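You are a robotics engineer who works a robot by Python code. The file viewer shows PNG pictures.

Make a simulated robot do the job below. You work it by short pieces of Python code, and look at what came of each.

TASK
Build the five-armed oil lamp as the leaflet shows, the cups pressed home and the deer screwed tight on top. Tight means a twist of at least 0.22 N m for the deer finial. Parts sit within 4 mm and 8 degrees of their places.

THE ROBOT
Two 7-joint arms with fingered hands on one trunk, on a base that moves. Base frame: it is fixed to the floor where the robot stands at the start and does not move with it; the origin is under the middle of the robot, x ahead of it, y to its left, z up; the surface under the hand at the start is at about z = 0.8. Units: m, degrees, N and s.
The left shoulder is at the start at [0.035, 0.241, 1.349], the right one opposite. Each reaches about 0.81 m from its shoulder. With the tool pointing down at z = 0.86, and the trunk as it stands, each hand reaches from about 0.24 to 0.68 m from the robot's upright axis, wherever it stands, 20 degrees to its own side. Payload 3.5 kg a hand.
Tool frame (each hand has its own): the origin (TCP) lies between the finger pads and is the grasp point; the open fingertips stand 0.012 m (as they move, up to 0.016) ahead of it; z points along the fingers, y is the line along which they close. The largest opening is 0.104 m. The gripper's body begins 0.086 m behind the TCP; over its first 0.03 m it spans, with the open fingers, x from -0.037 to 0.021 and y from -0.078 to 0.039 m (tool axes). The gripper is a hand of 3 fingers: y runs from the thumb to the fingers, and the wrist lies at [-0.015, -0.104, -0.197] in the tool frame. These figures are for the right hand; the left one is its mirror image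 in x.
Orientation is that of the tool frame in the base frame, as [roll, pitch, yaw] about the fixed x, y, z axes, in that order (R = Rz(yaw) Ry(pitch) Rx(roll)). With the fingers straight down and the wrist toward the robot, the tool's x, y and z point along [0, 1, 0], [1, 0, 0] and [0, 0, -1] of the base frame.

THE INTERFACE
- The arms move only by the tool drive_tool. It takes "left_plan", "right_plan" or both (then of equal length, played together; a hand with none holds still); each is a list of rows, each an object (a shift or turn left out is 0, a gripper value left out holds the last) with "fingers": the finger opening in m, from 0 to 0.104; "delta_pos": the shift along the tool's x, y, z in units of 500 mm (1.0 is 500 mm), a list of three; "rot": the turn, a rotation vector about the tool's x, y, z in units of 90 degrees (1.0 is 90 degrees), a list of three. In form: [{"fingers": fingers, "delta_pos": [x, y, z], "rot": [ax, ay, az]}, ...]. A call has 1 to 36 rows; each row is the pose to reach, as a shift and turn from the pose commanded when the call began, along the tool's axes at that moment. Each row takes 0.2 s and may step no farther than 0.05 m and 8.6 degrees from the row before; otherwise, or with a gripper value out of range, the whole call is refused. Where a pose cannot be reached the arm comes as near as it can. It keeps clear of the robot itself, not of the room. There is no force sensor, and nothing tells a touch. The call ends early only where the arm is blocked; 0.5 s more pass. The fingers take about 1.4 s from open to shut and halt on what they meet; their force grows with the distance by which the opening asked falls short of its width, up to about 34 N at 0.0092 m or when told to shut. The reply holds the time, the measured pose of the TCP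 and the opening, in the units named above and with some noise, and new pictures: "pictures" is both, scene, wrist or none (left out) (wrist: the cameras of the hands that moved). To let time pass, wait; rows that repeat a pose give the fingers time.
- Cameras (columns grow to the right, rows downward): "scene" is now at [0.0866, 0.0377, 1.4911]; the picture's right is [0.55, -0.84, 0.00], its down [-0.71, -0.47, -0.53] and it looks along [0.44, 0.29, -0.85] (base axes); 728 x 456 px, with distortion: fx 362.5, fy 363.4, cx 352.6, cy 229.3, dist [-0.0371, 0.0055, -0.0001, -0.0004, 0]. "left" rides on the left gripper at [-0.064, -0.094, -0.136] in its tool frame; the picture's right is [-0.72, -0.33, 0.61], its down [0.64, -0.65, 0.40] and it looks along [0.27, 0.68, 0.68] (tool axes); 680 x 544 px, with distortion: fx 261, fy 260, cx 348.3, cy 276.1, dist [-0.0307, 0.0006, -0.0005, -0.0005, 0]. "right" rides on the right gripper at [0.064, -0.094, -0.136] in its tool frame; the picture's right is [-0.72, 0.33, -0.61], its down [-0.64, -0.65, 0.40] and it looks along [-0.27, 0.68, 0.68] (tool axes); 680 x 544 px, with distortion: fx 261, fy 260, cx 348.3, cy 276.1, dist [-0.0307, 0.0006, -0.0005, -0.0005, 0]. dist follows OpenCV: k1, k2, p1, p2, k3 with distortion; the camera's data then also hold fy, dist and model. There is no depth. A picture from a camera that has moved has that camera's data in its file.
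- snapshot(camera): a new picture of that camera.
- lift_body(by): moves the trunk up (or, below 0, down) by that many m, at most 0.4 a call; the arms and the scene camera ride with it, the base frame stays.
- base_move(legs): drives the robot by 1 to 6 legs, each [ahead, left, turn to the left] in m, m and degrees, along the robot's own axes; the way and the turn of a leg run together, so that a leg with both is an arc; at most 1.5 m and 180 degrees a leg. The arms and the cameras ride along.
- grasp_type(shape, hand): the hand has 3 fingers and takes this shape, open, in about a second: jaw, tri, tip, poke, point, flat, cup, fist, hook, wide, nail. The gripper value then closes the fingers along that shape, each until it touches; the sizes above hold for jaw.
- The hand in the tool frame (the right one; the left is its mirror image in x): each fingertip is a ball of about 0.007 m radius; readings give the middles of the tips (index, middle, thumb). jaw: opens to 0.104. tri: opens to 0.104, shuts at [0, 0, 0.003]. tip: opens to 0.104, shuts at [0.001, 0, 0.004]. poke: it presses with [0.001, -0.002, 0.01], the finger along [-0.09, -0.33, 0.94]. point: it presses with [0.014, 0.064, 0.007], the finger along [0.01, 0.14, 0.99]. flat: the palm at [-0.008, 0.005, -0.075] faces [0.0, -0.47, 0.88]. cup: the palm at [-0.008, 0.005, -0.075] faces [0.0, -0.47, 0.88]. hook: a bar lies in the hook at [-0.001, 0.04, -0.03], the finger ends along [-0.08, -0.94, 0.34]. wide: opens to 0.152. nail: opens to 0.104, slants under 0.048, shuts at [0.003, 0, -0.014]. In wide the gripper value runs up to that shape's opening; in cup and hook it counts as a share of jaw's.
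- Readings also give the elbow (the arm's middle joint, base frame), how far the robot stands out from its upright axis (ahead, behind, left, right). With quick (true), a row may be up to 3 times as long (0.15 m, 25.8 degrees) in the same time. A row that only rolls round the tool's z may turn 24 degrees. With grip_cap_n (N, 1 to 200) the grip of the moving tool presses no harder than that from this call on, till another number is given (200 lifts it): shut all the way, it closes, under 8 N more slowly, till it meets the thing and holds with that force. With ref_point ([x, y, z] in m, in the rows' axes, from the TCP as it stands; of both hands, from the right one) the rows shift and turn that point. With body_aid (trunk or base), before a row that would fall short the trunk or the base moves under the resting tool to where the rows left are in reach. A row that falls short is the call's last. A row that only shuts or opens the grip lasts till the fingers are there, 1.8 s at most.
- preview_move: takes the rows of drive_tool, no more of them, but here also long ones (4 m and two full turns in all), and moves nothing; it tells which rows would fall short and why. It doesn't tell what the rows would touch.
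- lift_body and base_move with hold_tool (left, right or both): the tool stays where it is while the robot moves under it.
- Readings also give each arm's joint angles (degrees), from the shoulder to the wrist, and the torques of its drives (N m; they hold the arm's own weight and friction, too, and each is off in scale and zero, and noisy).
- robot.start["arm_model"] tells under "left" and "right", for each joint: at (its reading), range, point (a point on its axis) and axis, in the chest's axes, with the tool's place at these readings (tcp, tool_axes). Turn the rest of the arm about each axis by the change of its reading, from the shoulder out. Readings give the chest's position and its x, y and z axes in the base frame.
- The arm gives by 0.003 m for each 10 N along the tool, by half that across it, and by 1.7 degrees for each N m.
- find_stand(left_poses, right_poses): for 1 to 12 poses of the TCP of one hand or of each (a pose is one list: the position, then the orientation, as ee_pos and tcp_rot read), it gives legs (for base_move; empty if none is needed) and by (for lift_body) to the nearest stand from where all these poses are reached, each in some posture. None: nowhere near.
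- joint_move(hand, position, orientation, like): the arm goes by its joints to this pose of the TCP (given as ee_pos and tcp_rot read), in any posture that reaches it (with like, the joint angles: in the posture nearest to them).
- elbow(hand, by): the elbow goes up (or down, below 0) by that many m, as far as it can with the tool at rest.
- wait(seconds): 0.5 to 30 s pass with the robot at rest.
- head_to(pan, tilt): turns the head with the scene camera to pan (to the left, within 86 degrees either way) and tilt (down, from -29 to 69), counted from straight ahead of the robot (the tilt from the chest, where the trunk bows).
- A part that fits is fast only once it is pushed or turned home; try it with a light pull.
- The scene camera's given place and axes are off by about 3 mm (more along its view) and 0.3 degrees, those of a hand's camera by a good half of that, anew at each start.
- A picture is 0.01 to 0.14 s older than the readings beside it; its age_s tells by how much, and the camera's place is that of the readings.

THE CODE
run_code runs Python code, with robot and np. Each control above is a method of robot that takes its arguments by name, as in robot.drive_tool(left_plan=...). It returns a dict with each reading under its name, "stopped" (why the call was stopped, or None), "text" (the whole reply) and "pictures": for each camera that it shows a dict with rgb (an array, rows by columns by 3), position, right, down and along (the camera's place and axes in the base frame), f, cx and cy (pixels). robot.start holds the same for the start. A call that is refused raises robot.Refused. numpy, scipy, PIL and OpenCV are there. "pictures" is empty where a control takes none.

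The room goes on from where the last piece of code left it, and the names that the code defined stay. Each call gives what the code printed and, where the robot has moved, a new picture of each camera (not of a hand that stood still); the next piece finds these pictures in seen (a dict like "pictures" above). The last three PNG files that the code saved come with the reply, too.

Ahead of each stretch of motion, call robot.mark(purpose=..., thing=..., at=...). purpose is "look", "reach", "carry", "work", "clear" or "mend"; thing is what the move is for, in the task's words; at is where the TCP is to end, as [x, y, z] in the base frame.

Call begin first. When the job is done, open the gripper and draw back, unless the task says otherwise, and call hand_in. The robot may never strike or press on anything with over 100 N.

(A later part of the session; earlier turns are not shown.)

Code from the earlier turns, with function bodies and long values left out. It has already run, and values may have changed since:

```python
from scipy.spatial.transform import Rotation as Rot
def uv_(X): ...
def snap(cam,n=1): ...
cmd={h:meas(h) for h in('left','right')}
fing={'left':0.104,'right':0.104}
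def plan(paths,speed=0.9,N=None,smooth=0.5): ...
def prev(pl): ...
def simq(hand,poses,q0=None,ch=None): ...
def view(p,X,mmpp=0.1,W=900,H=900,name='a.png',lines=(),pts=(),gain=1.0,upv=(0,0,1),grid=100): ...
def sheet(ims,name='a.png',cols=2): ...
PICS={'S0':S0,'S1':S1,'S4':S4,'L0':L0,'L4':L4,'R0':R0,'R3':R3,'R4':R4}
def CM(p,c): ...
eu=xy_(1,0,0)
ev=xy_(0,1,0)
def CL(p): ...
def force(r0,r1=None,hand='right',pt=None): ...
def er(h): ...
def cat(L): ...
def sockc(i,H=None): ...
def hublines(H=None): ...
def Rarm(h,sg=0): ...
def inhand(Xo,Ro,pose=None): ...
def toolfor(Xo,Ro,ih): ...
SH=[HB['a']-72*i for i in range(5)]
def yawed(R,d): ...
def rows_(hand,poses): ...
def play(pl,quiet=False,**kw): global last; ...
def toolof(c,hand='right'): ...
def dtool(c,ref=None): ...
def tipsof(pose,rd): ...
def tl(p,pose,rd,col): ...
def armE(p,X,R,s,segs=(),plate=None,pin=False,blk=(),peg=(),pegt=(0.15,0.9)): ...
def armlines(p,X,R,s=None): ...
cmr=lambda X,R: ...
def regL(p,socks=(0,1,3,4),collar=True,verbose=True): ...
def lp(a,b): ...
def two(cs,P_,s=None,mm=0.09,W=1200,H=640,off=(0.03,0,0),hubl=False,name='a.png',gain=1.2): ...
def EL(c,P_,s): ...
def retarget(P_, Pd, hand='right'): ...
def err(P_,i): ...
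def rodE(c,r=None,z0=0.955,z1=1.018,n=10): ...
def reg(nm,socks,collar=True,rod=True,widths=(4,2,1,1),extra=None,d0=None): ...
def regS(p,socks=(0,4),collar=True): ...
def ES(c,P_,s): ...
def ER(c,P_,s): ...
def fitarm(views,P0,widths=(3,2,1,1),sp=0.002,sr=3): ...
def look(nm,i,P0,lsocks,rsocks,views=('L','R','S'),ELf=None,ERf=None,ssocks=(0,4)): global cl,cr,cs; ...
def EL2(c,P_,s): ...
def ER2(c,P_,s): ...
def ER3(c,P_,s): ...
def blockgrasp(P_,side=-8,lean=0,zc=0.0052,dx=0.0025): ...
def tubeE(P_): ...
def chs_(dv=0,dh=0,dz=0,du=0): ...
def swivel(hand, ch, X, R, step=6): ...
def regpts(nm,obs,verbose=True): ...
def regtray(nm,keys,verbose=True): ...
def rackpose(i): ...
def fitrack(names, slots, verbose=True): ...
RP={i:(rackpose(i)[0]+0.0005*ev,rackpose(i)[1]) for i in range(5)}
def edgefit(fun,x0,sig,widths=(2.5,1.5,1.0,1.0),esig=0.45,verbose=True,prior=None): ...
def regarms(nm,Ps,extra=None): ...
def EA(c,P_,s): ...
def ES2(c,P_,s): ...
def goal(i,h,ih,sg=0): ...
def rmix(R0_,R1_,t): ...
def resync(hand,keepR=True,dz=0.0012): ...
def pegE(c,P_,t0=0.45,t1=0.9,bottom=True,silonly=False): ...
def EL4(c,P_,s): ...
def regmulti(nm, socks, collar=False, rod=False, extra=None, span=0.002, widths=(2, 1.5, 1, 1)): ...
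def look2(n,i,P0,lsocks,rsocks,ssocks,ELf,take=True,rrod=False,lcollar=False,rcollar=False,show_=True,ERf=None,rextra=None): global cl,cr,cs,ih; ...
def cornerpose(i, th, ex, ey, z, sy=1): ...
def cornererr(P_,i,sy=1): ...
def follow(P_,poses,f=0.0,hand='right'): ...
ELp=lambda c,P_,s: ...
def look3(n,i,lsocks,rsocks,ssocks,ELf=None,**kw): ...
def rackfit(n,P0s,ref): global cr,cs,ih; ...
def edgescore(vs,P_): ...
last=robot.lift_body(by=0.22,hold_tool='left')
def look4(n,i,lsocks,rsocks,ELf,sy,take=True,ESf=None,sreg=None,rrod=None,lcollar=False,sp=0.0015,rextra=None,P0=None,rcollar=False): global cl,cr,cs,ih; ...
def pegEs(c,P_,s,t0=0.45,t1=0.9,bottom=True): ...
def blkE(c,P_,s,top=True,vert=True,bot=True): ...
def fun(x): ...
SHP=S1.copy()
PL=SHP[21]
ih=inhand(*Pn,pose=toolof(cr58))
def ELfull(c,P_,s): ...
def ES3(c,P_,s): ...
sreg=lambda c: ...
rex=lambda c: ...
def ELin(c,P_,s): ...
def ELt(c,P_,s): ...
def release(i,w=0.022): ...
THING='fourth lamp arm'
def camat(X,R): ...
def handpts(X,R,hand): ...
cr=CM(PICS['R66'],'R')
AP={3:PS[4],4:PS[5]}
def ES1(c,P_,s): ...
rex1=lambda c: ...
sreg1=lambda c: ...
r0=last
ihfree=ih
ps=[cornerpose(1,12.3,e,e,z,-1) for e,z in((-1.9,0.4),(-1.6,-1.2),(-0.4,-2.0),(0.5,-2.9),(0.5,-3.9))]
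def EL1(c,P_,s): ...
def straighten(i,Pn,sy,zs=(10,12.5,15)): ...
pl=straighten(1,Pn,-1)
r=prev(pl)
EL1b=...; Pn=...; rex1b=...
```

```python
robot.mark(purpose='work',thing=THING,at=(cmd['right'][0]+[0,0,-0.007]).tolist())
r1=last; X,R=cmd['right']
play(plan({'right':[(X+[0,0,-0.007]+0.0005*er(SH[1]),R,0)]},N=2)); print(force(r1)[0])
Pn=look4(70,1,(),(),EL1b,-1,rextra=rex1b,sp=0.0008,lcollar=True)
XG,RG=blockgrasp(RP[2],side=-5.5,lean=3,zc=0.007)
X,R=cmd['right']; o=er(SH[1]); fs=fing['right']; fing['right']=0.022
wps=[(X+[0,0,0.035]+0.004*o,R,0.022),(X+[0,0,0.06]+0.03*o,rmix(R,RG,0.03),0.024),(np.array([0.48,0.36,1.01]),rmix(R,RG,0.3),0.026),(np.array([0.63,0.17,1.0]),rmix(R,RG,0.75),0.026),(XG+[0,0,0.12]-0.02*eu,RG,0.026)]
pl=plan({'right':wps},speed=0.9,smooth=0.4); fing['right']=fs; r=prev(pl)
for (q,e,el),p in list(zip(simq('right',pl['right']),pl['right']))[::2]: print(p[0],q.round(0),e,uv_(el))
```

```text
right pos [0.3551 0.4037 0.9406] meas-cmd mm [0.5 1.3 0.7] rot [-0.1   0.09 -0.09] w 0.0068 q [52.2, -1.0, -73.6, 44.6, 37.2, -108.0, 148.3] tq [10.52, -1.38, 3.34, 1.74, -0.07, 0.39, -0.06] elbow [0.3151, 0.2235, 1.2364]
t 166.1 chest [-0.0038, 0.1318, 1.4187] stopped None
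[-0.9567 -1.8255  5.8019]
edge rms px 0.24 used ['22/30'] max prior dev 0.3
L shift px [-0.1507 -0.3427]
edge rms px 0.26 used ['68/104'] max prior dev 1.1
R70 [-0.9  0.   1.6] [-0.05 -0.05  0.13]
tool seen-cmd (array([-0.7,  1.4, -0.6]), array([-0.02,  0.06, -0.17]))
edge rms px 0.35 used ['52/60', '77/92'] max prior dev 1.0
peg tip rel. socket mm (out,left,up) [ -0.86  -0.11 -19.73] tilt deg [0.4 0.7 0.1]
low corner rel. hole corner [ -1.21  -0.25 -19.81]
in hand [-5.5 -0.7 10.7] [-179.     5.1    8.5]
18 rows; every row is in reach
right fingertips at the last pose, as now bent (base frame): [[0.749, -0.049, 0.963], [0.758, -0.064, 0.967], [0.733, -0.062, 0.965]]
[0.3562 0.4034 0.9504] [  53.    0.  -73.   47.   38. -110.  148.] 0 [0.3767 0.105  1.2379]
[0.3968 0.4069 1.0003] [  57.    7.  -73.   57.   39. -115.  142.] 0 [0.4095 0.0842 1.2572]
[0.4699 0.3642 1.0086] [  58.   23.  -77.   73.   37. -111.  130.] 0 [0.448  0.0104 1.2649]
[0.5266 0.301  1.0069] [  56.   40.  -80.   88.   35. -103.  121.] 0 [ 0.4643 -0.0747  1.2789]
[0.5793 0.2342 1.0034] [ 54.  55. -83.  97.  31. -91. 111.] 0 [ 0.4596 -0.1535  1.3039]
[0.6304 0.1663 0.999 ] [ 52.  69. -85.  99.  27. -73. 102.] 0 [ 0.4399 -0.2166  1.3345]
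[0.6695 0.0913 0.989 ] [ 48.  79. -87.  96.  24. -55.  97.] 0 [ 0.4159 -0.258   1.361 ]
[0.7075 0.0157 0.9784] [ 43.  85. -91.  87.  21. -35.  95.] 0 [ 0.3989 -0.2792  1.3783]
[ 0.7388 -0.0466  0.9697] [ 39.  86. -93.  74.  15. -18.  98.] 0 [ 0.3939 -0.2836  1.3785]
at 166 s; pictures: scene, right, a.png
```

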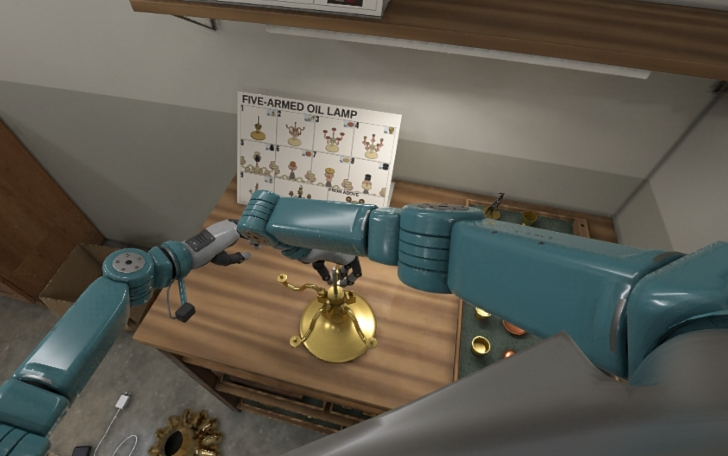

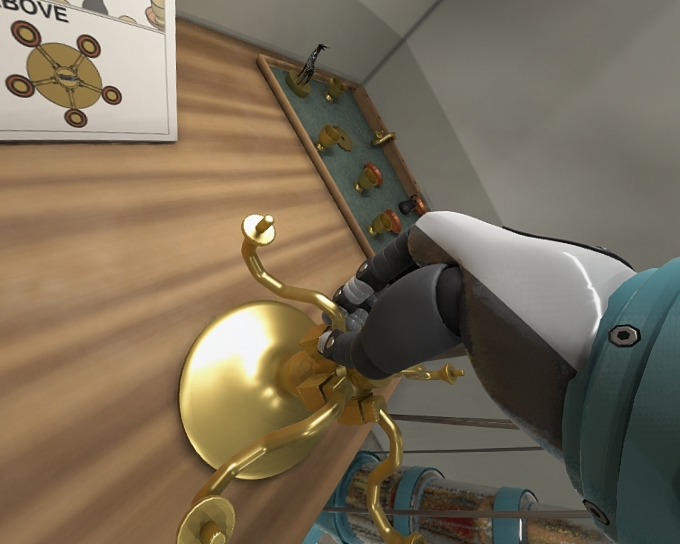

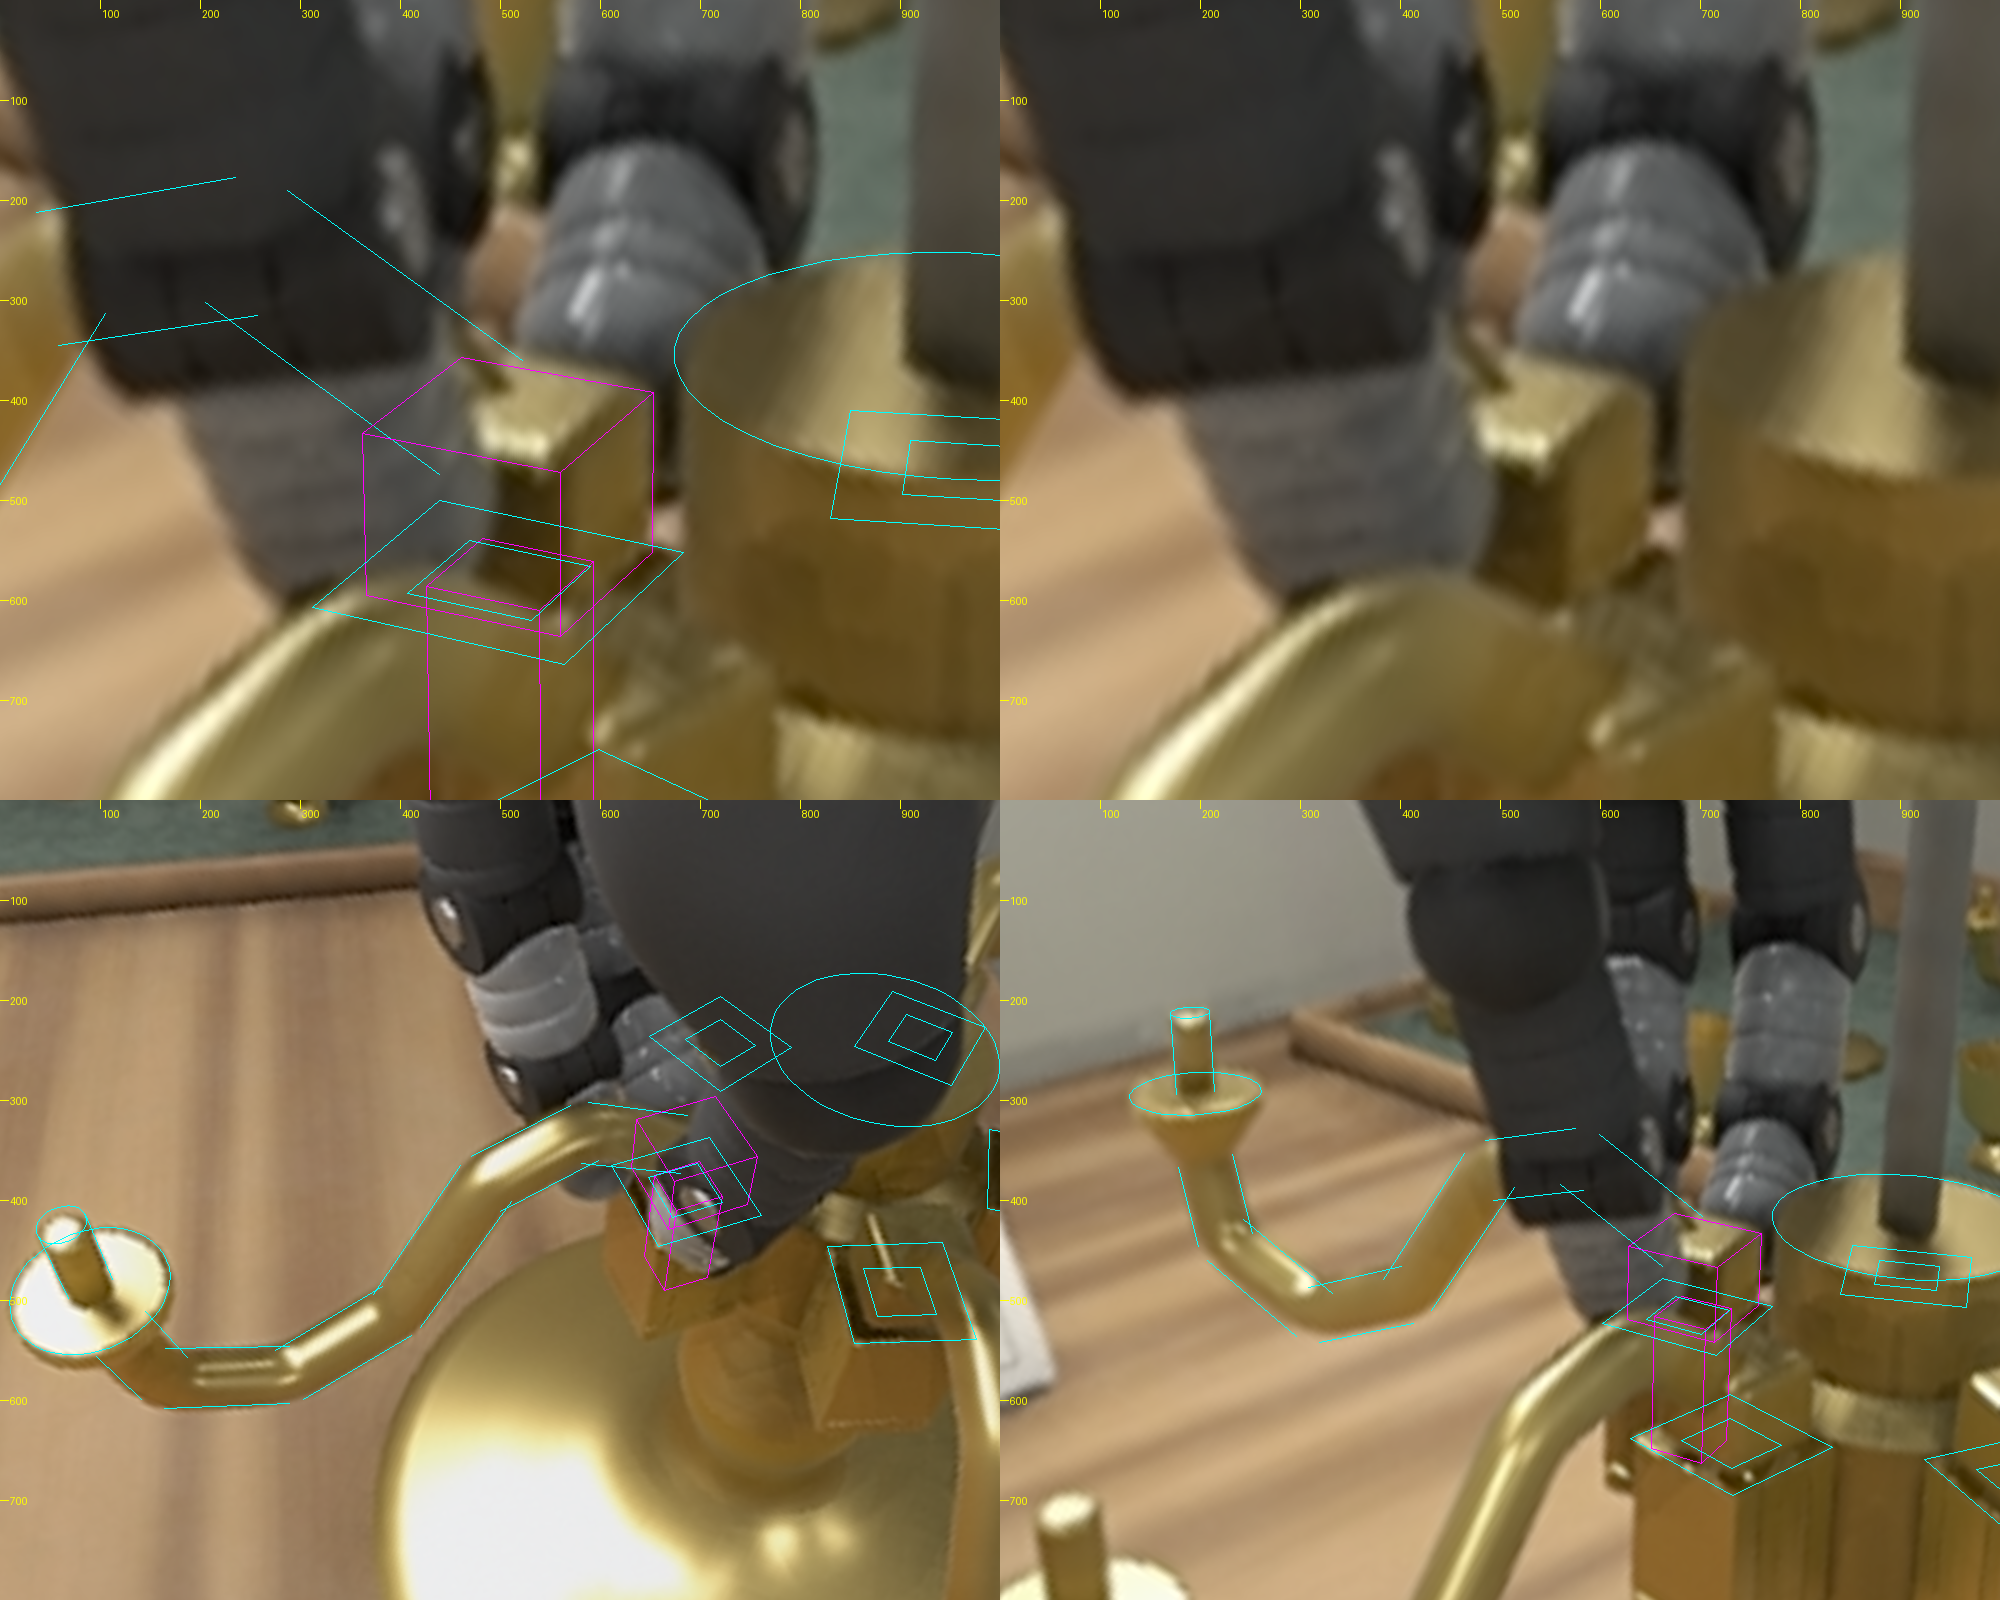

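```python
release(1); pl=plan({'right':wps},speed=0.9,smooth=0.4)
THING='fifth lamp arm'; robot.mark(purpose='reach',thing=THING,at=XG.tolist()); play(pl)
PICS['L71']=snap('left',6); PICS['S71']=snap('scene',6); PICS['R71']=snap('right',4)
last=robot.lift_body(by=-0.07,hold_tool='left'); print(last['stopped'],last['chest position'],last['left_ee_pos']); resync('right',dz=0.0005)
pl=plan({'right':[(XG+[0,0,0.017],RG,0.026)]},N=3); r=prev(pl)
if 'every row' in r['text']:
    play(pl); PICS['R72']=snap('right',5)
    c=regtray('R72',['d1','disc']); print(dtool(c))
    PICS['R72b']=PICS['R72']; c2=regarms('R72b',[RP[2]]); print(dtool(c2))
    for c_ in(c,c2):
        T=toolof(c_); print('tips in arm frame',[(1000*RP[2][1].T@(t-RP[2][0])).round(1) for t in tipsof(T,last)])
    sheet([view(c_,RP[2][0]+RP[2][1]@np.array([0.04,0,0]),0.13,1000,800,None,gain=1.5,lines=armlines(c_,*RP[2])+tl(c_,toolof(c_),last,(255,255,0)))['im'] for c_ in (c,c2)],'a.png',2)
```

```text
width 0.0226
right pos [ 0.7439 -0.0578  0.968 ] meas-cmd mm [ 0.3 -1.8 -0.4] rot [ 0.13 -0.06 -0.08] w 0.0265 q [37.1, 85.7, -92.6, 71.1, 10.1, -14.4, 103.1] tq [3.6, 11.88, 4.76, -2.1, -0.08, -0.08, -0.04] elbow [0.4672, -0.1408, 1.3761]
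t 171.4 chest [-0.0012, 0.1322, 1.4209] stopped None
None [0.003, 0.1393, 1.3493] [0.2998, 0.5715, 0.9788]
right meas [ 0.7442 -0.0564  0.8984] R-cmd [ 0.18 -0.03  0.07]
3 rows; every row is in reach
right fingertips at the last pose, as now bent (base frame): [[0.779, -0.038, 0.86], [0.785, -0.054, 0.863], [0.743, -0.057, 0.86]]
right pos [ 0.7613 -0.0504  0.8637] meas-cmd mm [-1.2 -0.9 -1.7] rot [ 0.22 -0.03 -0.08] w 0.0265 q [16.5, 77.3, -65.7, 59.3, 20.4, -11.0, 85.9] tq [3.5, 14.53, 4.73, -2.02, -0.1, 0.08, -0.07] elbow [0.4665, -0.1245, 1.2628]
t 174.0 chest [0.0032, 0.1396, 1.3494] stopped None
R72 [ 0.7 -0.7  0.3] [0.01 0.02 0.02] {'disc': [0.0, -0.0]}
(array([-0.4, -0. , -1.1]), array([0.19, 0.01, 0.01]))
edge rms px 0.28 used ['55/68'] max prior dev 0.2
(array([-1.5, -0.2, -1.7]), array([0.18, 0.03, 0.01]))
tips in arm frame [array([  7.2, -19.7,  22.2]), array([ -9.7, -19.1,  25.3]), array([ 0.9, 20.8, 22.5])]
tips in arm frame [array([  7.4, -18.7,  21.6]), array([ -9.4, -18. ,  24.7]), array([ 1.1, 21.9, 21.9])]
at 174 s; pictures: scene, right, a.png
```

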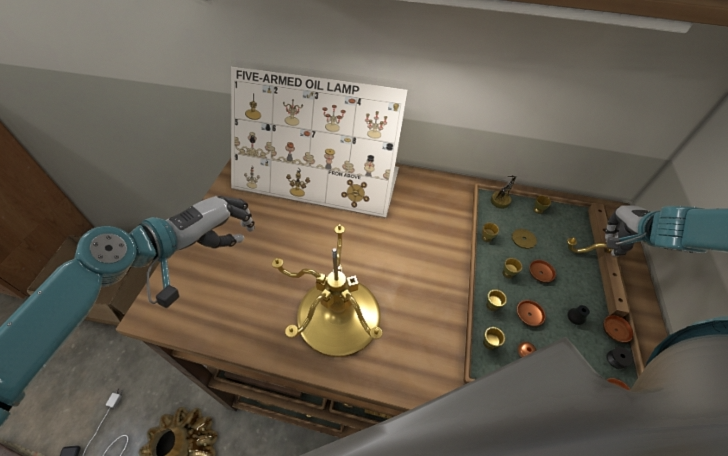

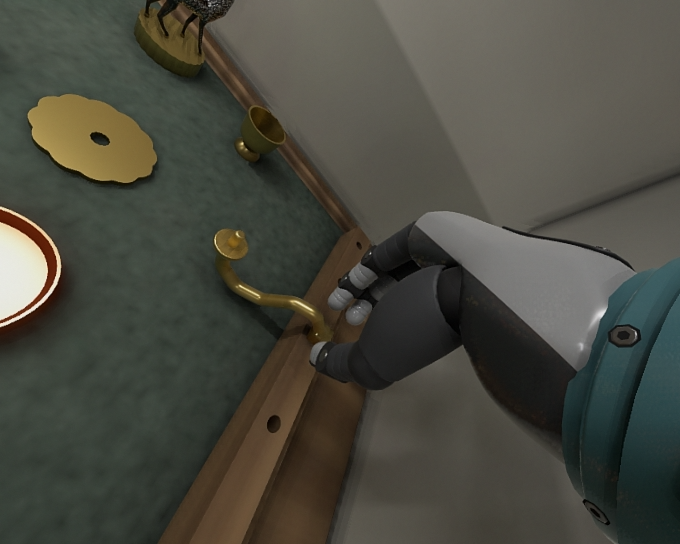

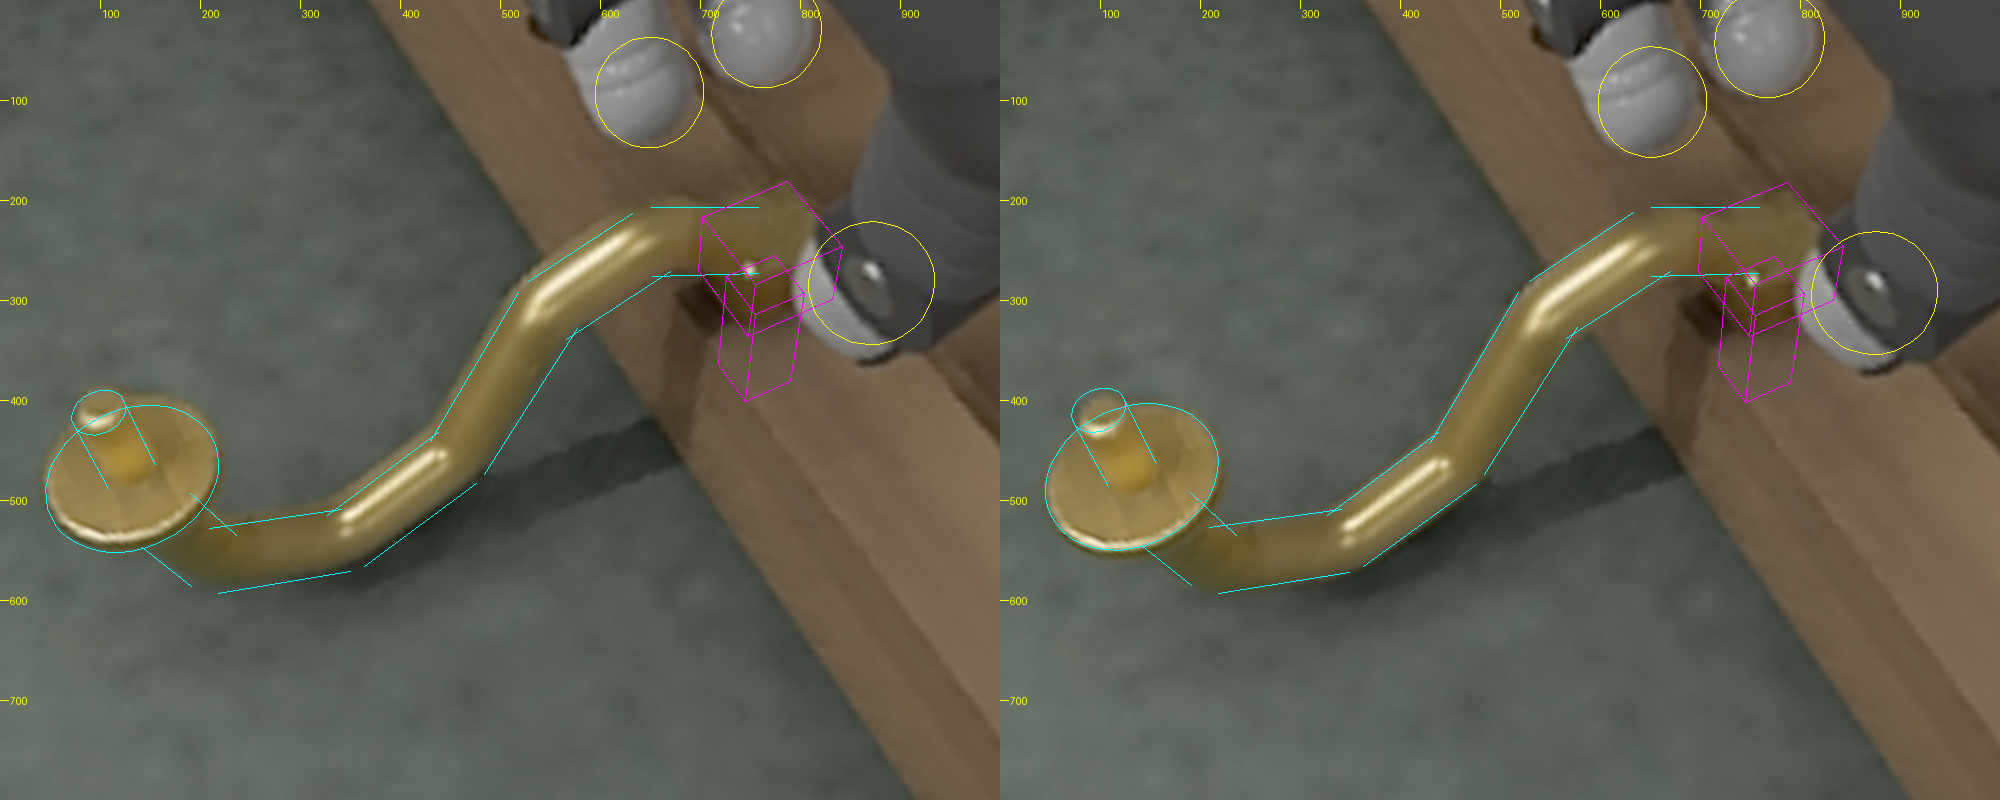

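```python
r0=last; X,R=cmd['right']; Xd=X+0.0014*ev+0.0013*eu+[0,0,-0.0158]
pl=plan({'right':[(Xd,R,0.022)]},N=3); pl['right']+=[(Xd,R,0.0),(Xd,R,0.0)]
play(pl,grip_cap_n=12); print(force(r0)[0]); print(last['right_fingertips'])
Pn=rackfit(73,[(RP[2][0],Rarm(h,s)) for h,s in((109,4),(104,1),(99,1))],None)
```

```text
right pos [ 0.7616 -0.0468  0.8494] meas-cmd mm [-1.6  1.  -0.2] rot [ 0.13 -0.06 -0.08] w 0.0085 q [18.1, 73.7, -66.8, 54.4, 21.1, -9.7, 84.0] tq [4.31, 13.73, 4.08, -1.74, 0.1, 0.26, -0.07] elbow [0.464, -0.115, 1.2449]
t 176.3 chest [0.0014, 0.1389, 1.3489] stopped None
[ 1.8492 -0.3265 -0.1916]
[[0.0064, 0.0095, 0.0036], [-0.0107, 0.0122, 0.0036], [-0.0015, -0.0121, 0.0032]]
S73 [-0.  -0.2  0.1] [ 0.01  0.   -0.01] {'d1': [0.3, -0.3], 'd2': [-0.1, 0.0], 'disc': [-0.1, 0.2]}
(array([-2. ,  0.7, -0.8]), array([ 0.13, -0.06, -0.01]))
edge rms px 0.34 used ['31/92', '34/68'] max prior dev 4.6
score 13.7 [ 0.7082 -0.2951  0.8327] [ -3.7  -4.1 112.7]
edge rms px 0.30 used ['58/92', '45/68'] max prior dev 2.4
score 22.1 [ 0.7066 -0.299   0.8411] [  1.6   3.9 106.7]
edge rms px 0.23 used ['30/92', '33/68'] max prior dev 2.9
score 14.6 [ 0.7078 -0.3003  0.8395] [-0.5 12.6 92.7]
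in hand [-5.2  1.7  8.8] [-174.9    5.9    2.6]
tips in arm frame [array([12.4, -6.9,  4.6]), array([ -4.5, -10.2,   6.6]), array([ 3.6, 14.3,  4. ])]
at 176 s; pictures: scene, right, a.png
```

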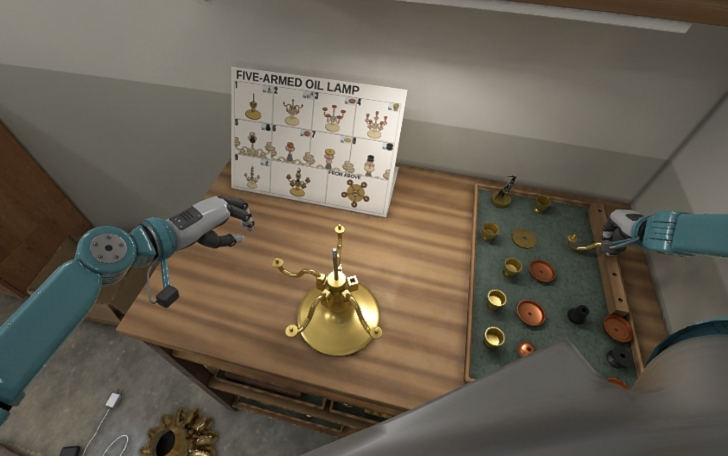

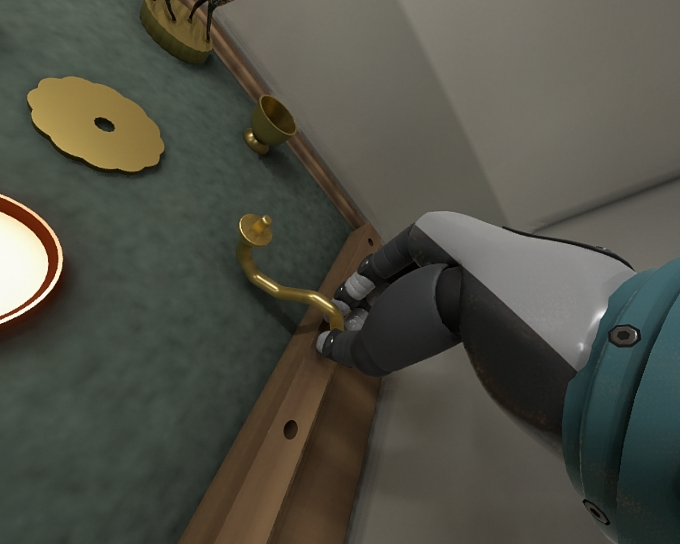

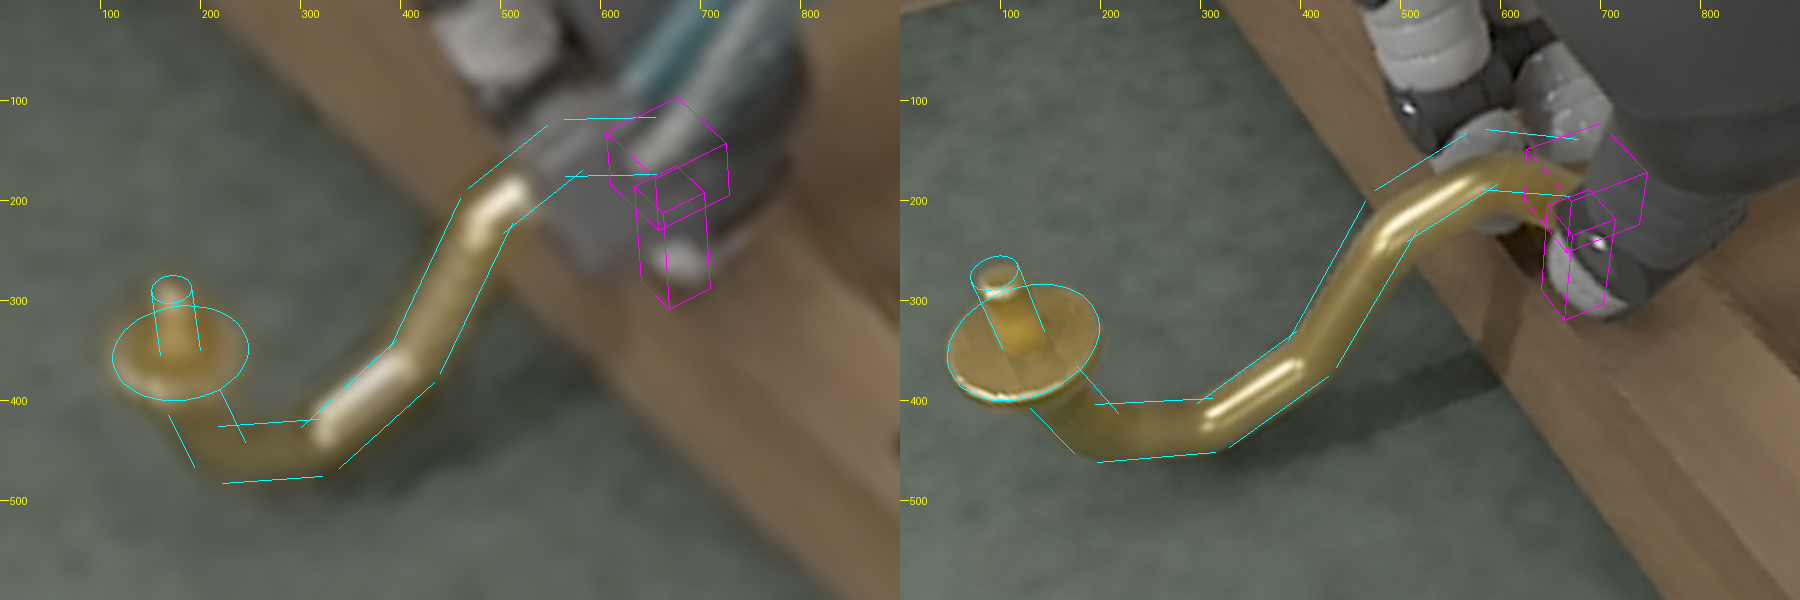

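```python
robot.mark(purpose='carry',thing=THING,at=(sockc(2)+[0,0,0.01]).tolist())
X,R=cmd['right']
play({'right':[(X+[0,0,z],R,0.0) for z in(0.003,0.011,0.023,0.038,0.052,0.06)]})
PICS['R74']=snap('right',5); cr=regtray('R74',['d1','disc']); T=toolof(cr)
def mkih(t,e): return (np.array(t)/1000,Rot.from_euler('xyz',e,degrees=True).as_matrix())
res=[]
for e in([179.3,5.6,8.6],[179.3,3,8],[179,4,5],[179,2,10]):
    i0=mkih([-4.5,-0.3,11.3],e); P_=fitarm([(cr,EA)],(T[0]+T[1]@i0[0],T[1]@i0[1]),sp=0.0006,sr=2.5); res.append((edgescore([(cr,EA)],P_),P_)); i1=inhand(*P_,pose=T); print(res[-1][0].round(1),(i1[0]*1000).round(1),Rot.from_matrix(i1[1]).as_euler('xyz',degrees=True).round(1))
Pn=max(res,key=lambda t:t[0])[1]; ih=inhand(*Pn,pose=T)
view(cr,Pn[0]+0.04*Pn[1][:,0],0.13,1000,700,'a.png',gain=1.5,lines=armlines(cr,*Pn))
X,R=cmd['right']; Xs,Rs_=toolfor(*cornerpose(2,12,-1.9,-1.9,7,-1),ih); Xs=Xs-np.array([-0.001,0.001,-0.004]); print(Xs,Rot.from_matrix(Rs_).as_euler('xyz',degrees=True))
Rup=toolfor(*cornerpose(2,0,-1.9,-1.9,7,-1),ih)[1]; hd=(Rot.from_matrix(Rup).as_euler('xyz',degrees=True)[2]-109)%360; print('yaw by',hd)
wps=[(X+[-0.04,0.05,0.07],yawed(R,15),0),(np.array([0.62,0.11,1.0]),yawed(R,75),0),(np.array([0.52,0.21,1.01]),yawed(R,140),0),(np.array([0.42,0.30,1.01]),rmix(yawed(R,195),Rs_,0.3),0),(Xs+0.018*er(SH[2])+[0,0,0.03],Rs_,0),(Xs,Rs_,0)]
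pl=plan({'right':wps},speed=0.85); prev(pl)
for (q,e,el),p in list(zip(simq('right',pl['right']),pl['right']))[::3]: print(p[0],q.round(0),e,uv_(el))
```

```text
right pos [ 0.7625 -0.0479  0.91  ] meas-cmd mm [-0.7 -0.1  0.4] rot [ 0.13 -0.06  0.02] w 0.006 q [18.2, 85.4, -66.9, 69.2, 26.5, -14.2, 82.7] tq [4.48, 14.76, 4.85, -2.53, 0.03, 0.29, -0.09] elbow [0.4687, -0.1353, 1.3021]
t 178.0 chest [0.0019, 0.1387, 1.3486] stopped None
R74 [ 0.3 -0.1  0.3] [-0.    0.01  0.  ] {'disc': [0.0, -0.0]}
edge rms px 0.29 used ['66/92'] max prior dev 0.7
20.4 [-4.6  0.1 11.5] [-179.3    5.4    9.4]
edge rms px 0.24 used ['36/92'] max prior dev 1.3
12.0 [-4.   0.1 10.7] [-177.2    2.6    8.5]
edge rms px 0.21 used ['28/92'] max prior dev 1.4
10.0 [-5.   0.1 10.7] [177.3   7.4   3.1]
edge rms px 0.30 used ['66/92'] max prior dev 1.2
20.4 [-4.6  0.1 11.6] [-179.     5.4    9.4]
[0.3524 0.3557 0.9702] [-165.5613   15.0878  -28.7312]
yaw by 219.7102547995903
34 rows; every row is in reach
right fingertips at the last pose, as now bent (base frame): [[0.352, 0.347, 0.961], [0.336, 0.354, 0.965], [0.358, 0.366, 0.968]]
[ 0.7589 -0.0423  0.9172] [ 19.  87. -67.  72.  27. -14.  81.] 0 [ 0.3964 -0.284   1.3116]
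[0.715  0.0107 0.9802] [ 19. 100. -66.  92.  20. -11.  80.] 0 [ 0.3823 -0.2961  1.3767]
[0.678  0.0495 0.9885] [ 19. 102. -66.  95.  11.   1.  73.] 0 [ 0.3795 -0.2968  1.386 ]
[0.6412 0.0878 0.9958] [ 10. 102. -55.  96.   0.  14.  70.] 0 [ 0.3872 -0.2902  1.3907]
[0.6061 0.1239 1.0014] [ -0. 100. -41.  95. -16.  27.  72.] 0 [ 0.3974 -0.2836  1.3814]
[0.5733 0.1567 1.0047] [ -6.  90. -22.  93. -43.  45.  79.] 0 [ 0.3997 -0.2837  1.3344]
[0.5404 0.1896 1.008 ] [ 12.  73. -21.  90. -65.  71.  80.] 0 [ 0.4052 -0.2607  1.2581]
[0.507  0.2217 1.01  ] [ 27.  63. -29.  88. -74.  88.  73.] 0 [ 0.4261 -0.2159  1.2223]
[0.4726 0.2526 1.01  ] [ 37.  54. -36.  87. -80. 100.  64.] 0 [ 0.4441 -0.1676  1.2035]
[0.4383 0.2836 1.01  ] [ 45.  45. -43.  86. -86. 109.  54.] 0 [ 0.457  -0.1148  1.1938]
[0.3926 0.3223 1.005 ] [ 48.  37. -49.  90. -93. 111.  45.] 0 [ 0.4583 -0.0732  1.185 ]
[0.3524 0.3557 0.9702] [  47.   31.  -54.   91. -102.  105.   40.] 0 [ 0.4469 -0.0455  1.1676]
at 178 s; pictures: scene, right, a.png
```

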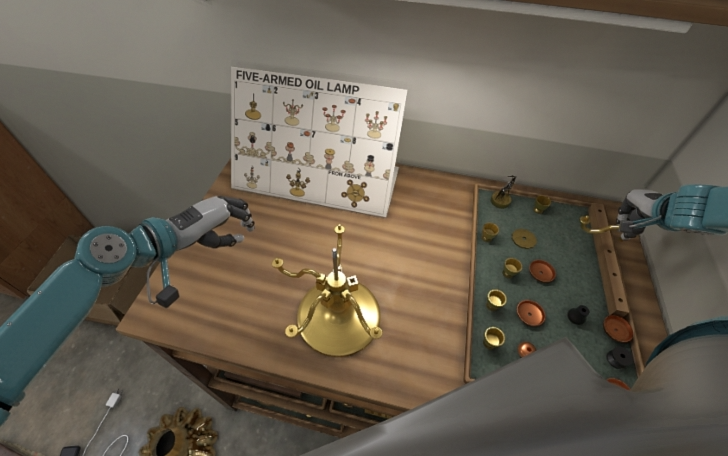

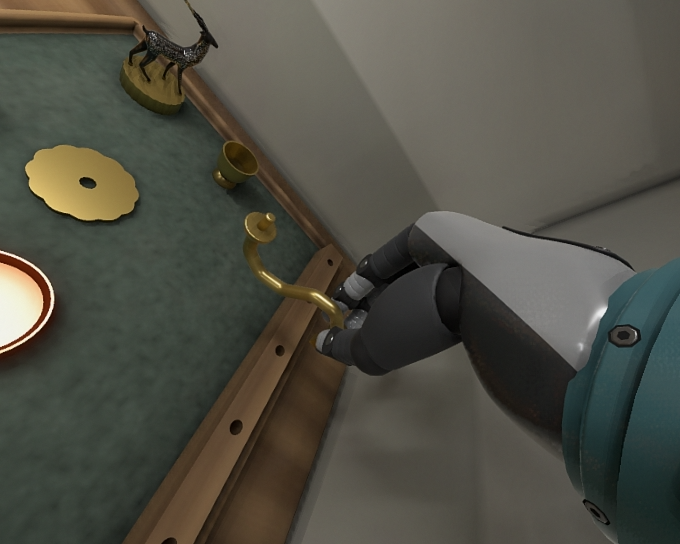

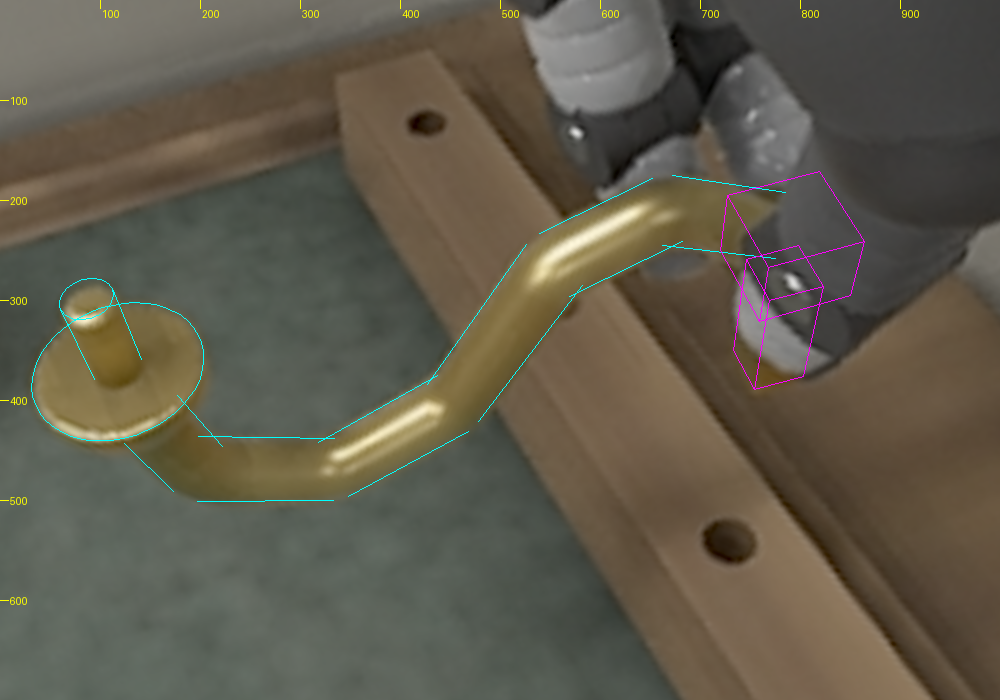

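```python
ext=[(*toolfor(*cornerpose(2,th,-.4,-.4,z,-1),ih),0) for th,z in((6,-5),(1,-8),(1,-22))]
r=robot.preview_move(right_plan=rows_('right',pl['right'][1::2]+[pl['right'][-1]]+ext)); print(r['text'])
print(simq('right',pl['right']+ext)[-1])
if 'every row' in r['text']:
    play(pl)
    PICS['R75']=snap('right',5); PICS['L75']=snap('left',6); PICS['S75']=snap('scene',6)
    cl=CL(PICS['L75']); cr=CM(PICS['R75'],'R'); T=toolof(cr); P0=(T[0]+T[1]@ih[0],T[1]@ih[1])
    sheet([view(k,sockc(2)+[0,0,0.01]+0.025*er(SH[2]),0.14,1000,800,None,gain=1.2,lines=armlines(k,*P0)+hublines())['im'] for k in (cl,cr,CM(PICS['S75'],'S'))],'a.png',2)
```

```text
every row is in reach
right fingertips at the last pose, as now bent (base frame): [[0.351, 0.353, 0.931], [0.334, 0.361, 0.933], [0.356, 0.373, 0.933]]
(array([  53.2163,   18.5007,  -61.1438,   66.214 , -102.8863,  112.0971,   37.5177]), 0, array([0.4052, 0.1674, 1.1728]))
right pos [0.3479 0.356  0.9686] meas-cmd mm [-4.5  0.3 -1.6] rot [0.11 0.07 0.02] w 0.0074 q [56.1, 35.0, -69.3, 90.5, -92.8, 94.9, 41.5] tq [11.51, 1.72, 6.33, 1.53, 0.35, 0.32, -0.04] elbow [0.4562, 0.1061, 1.2015]
t 185.2 chest [0.0029, 0.1398, 1.3499] stopped None
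at 185 s; pictures: scene, right, a.png
```

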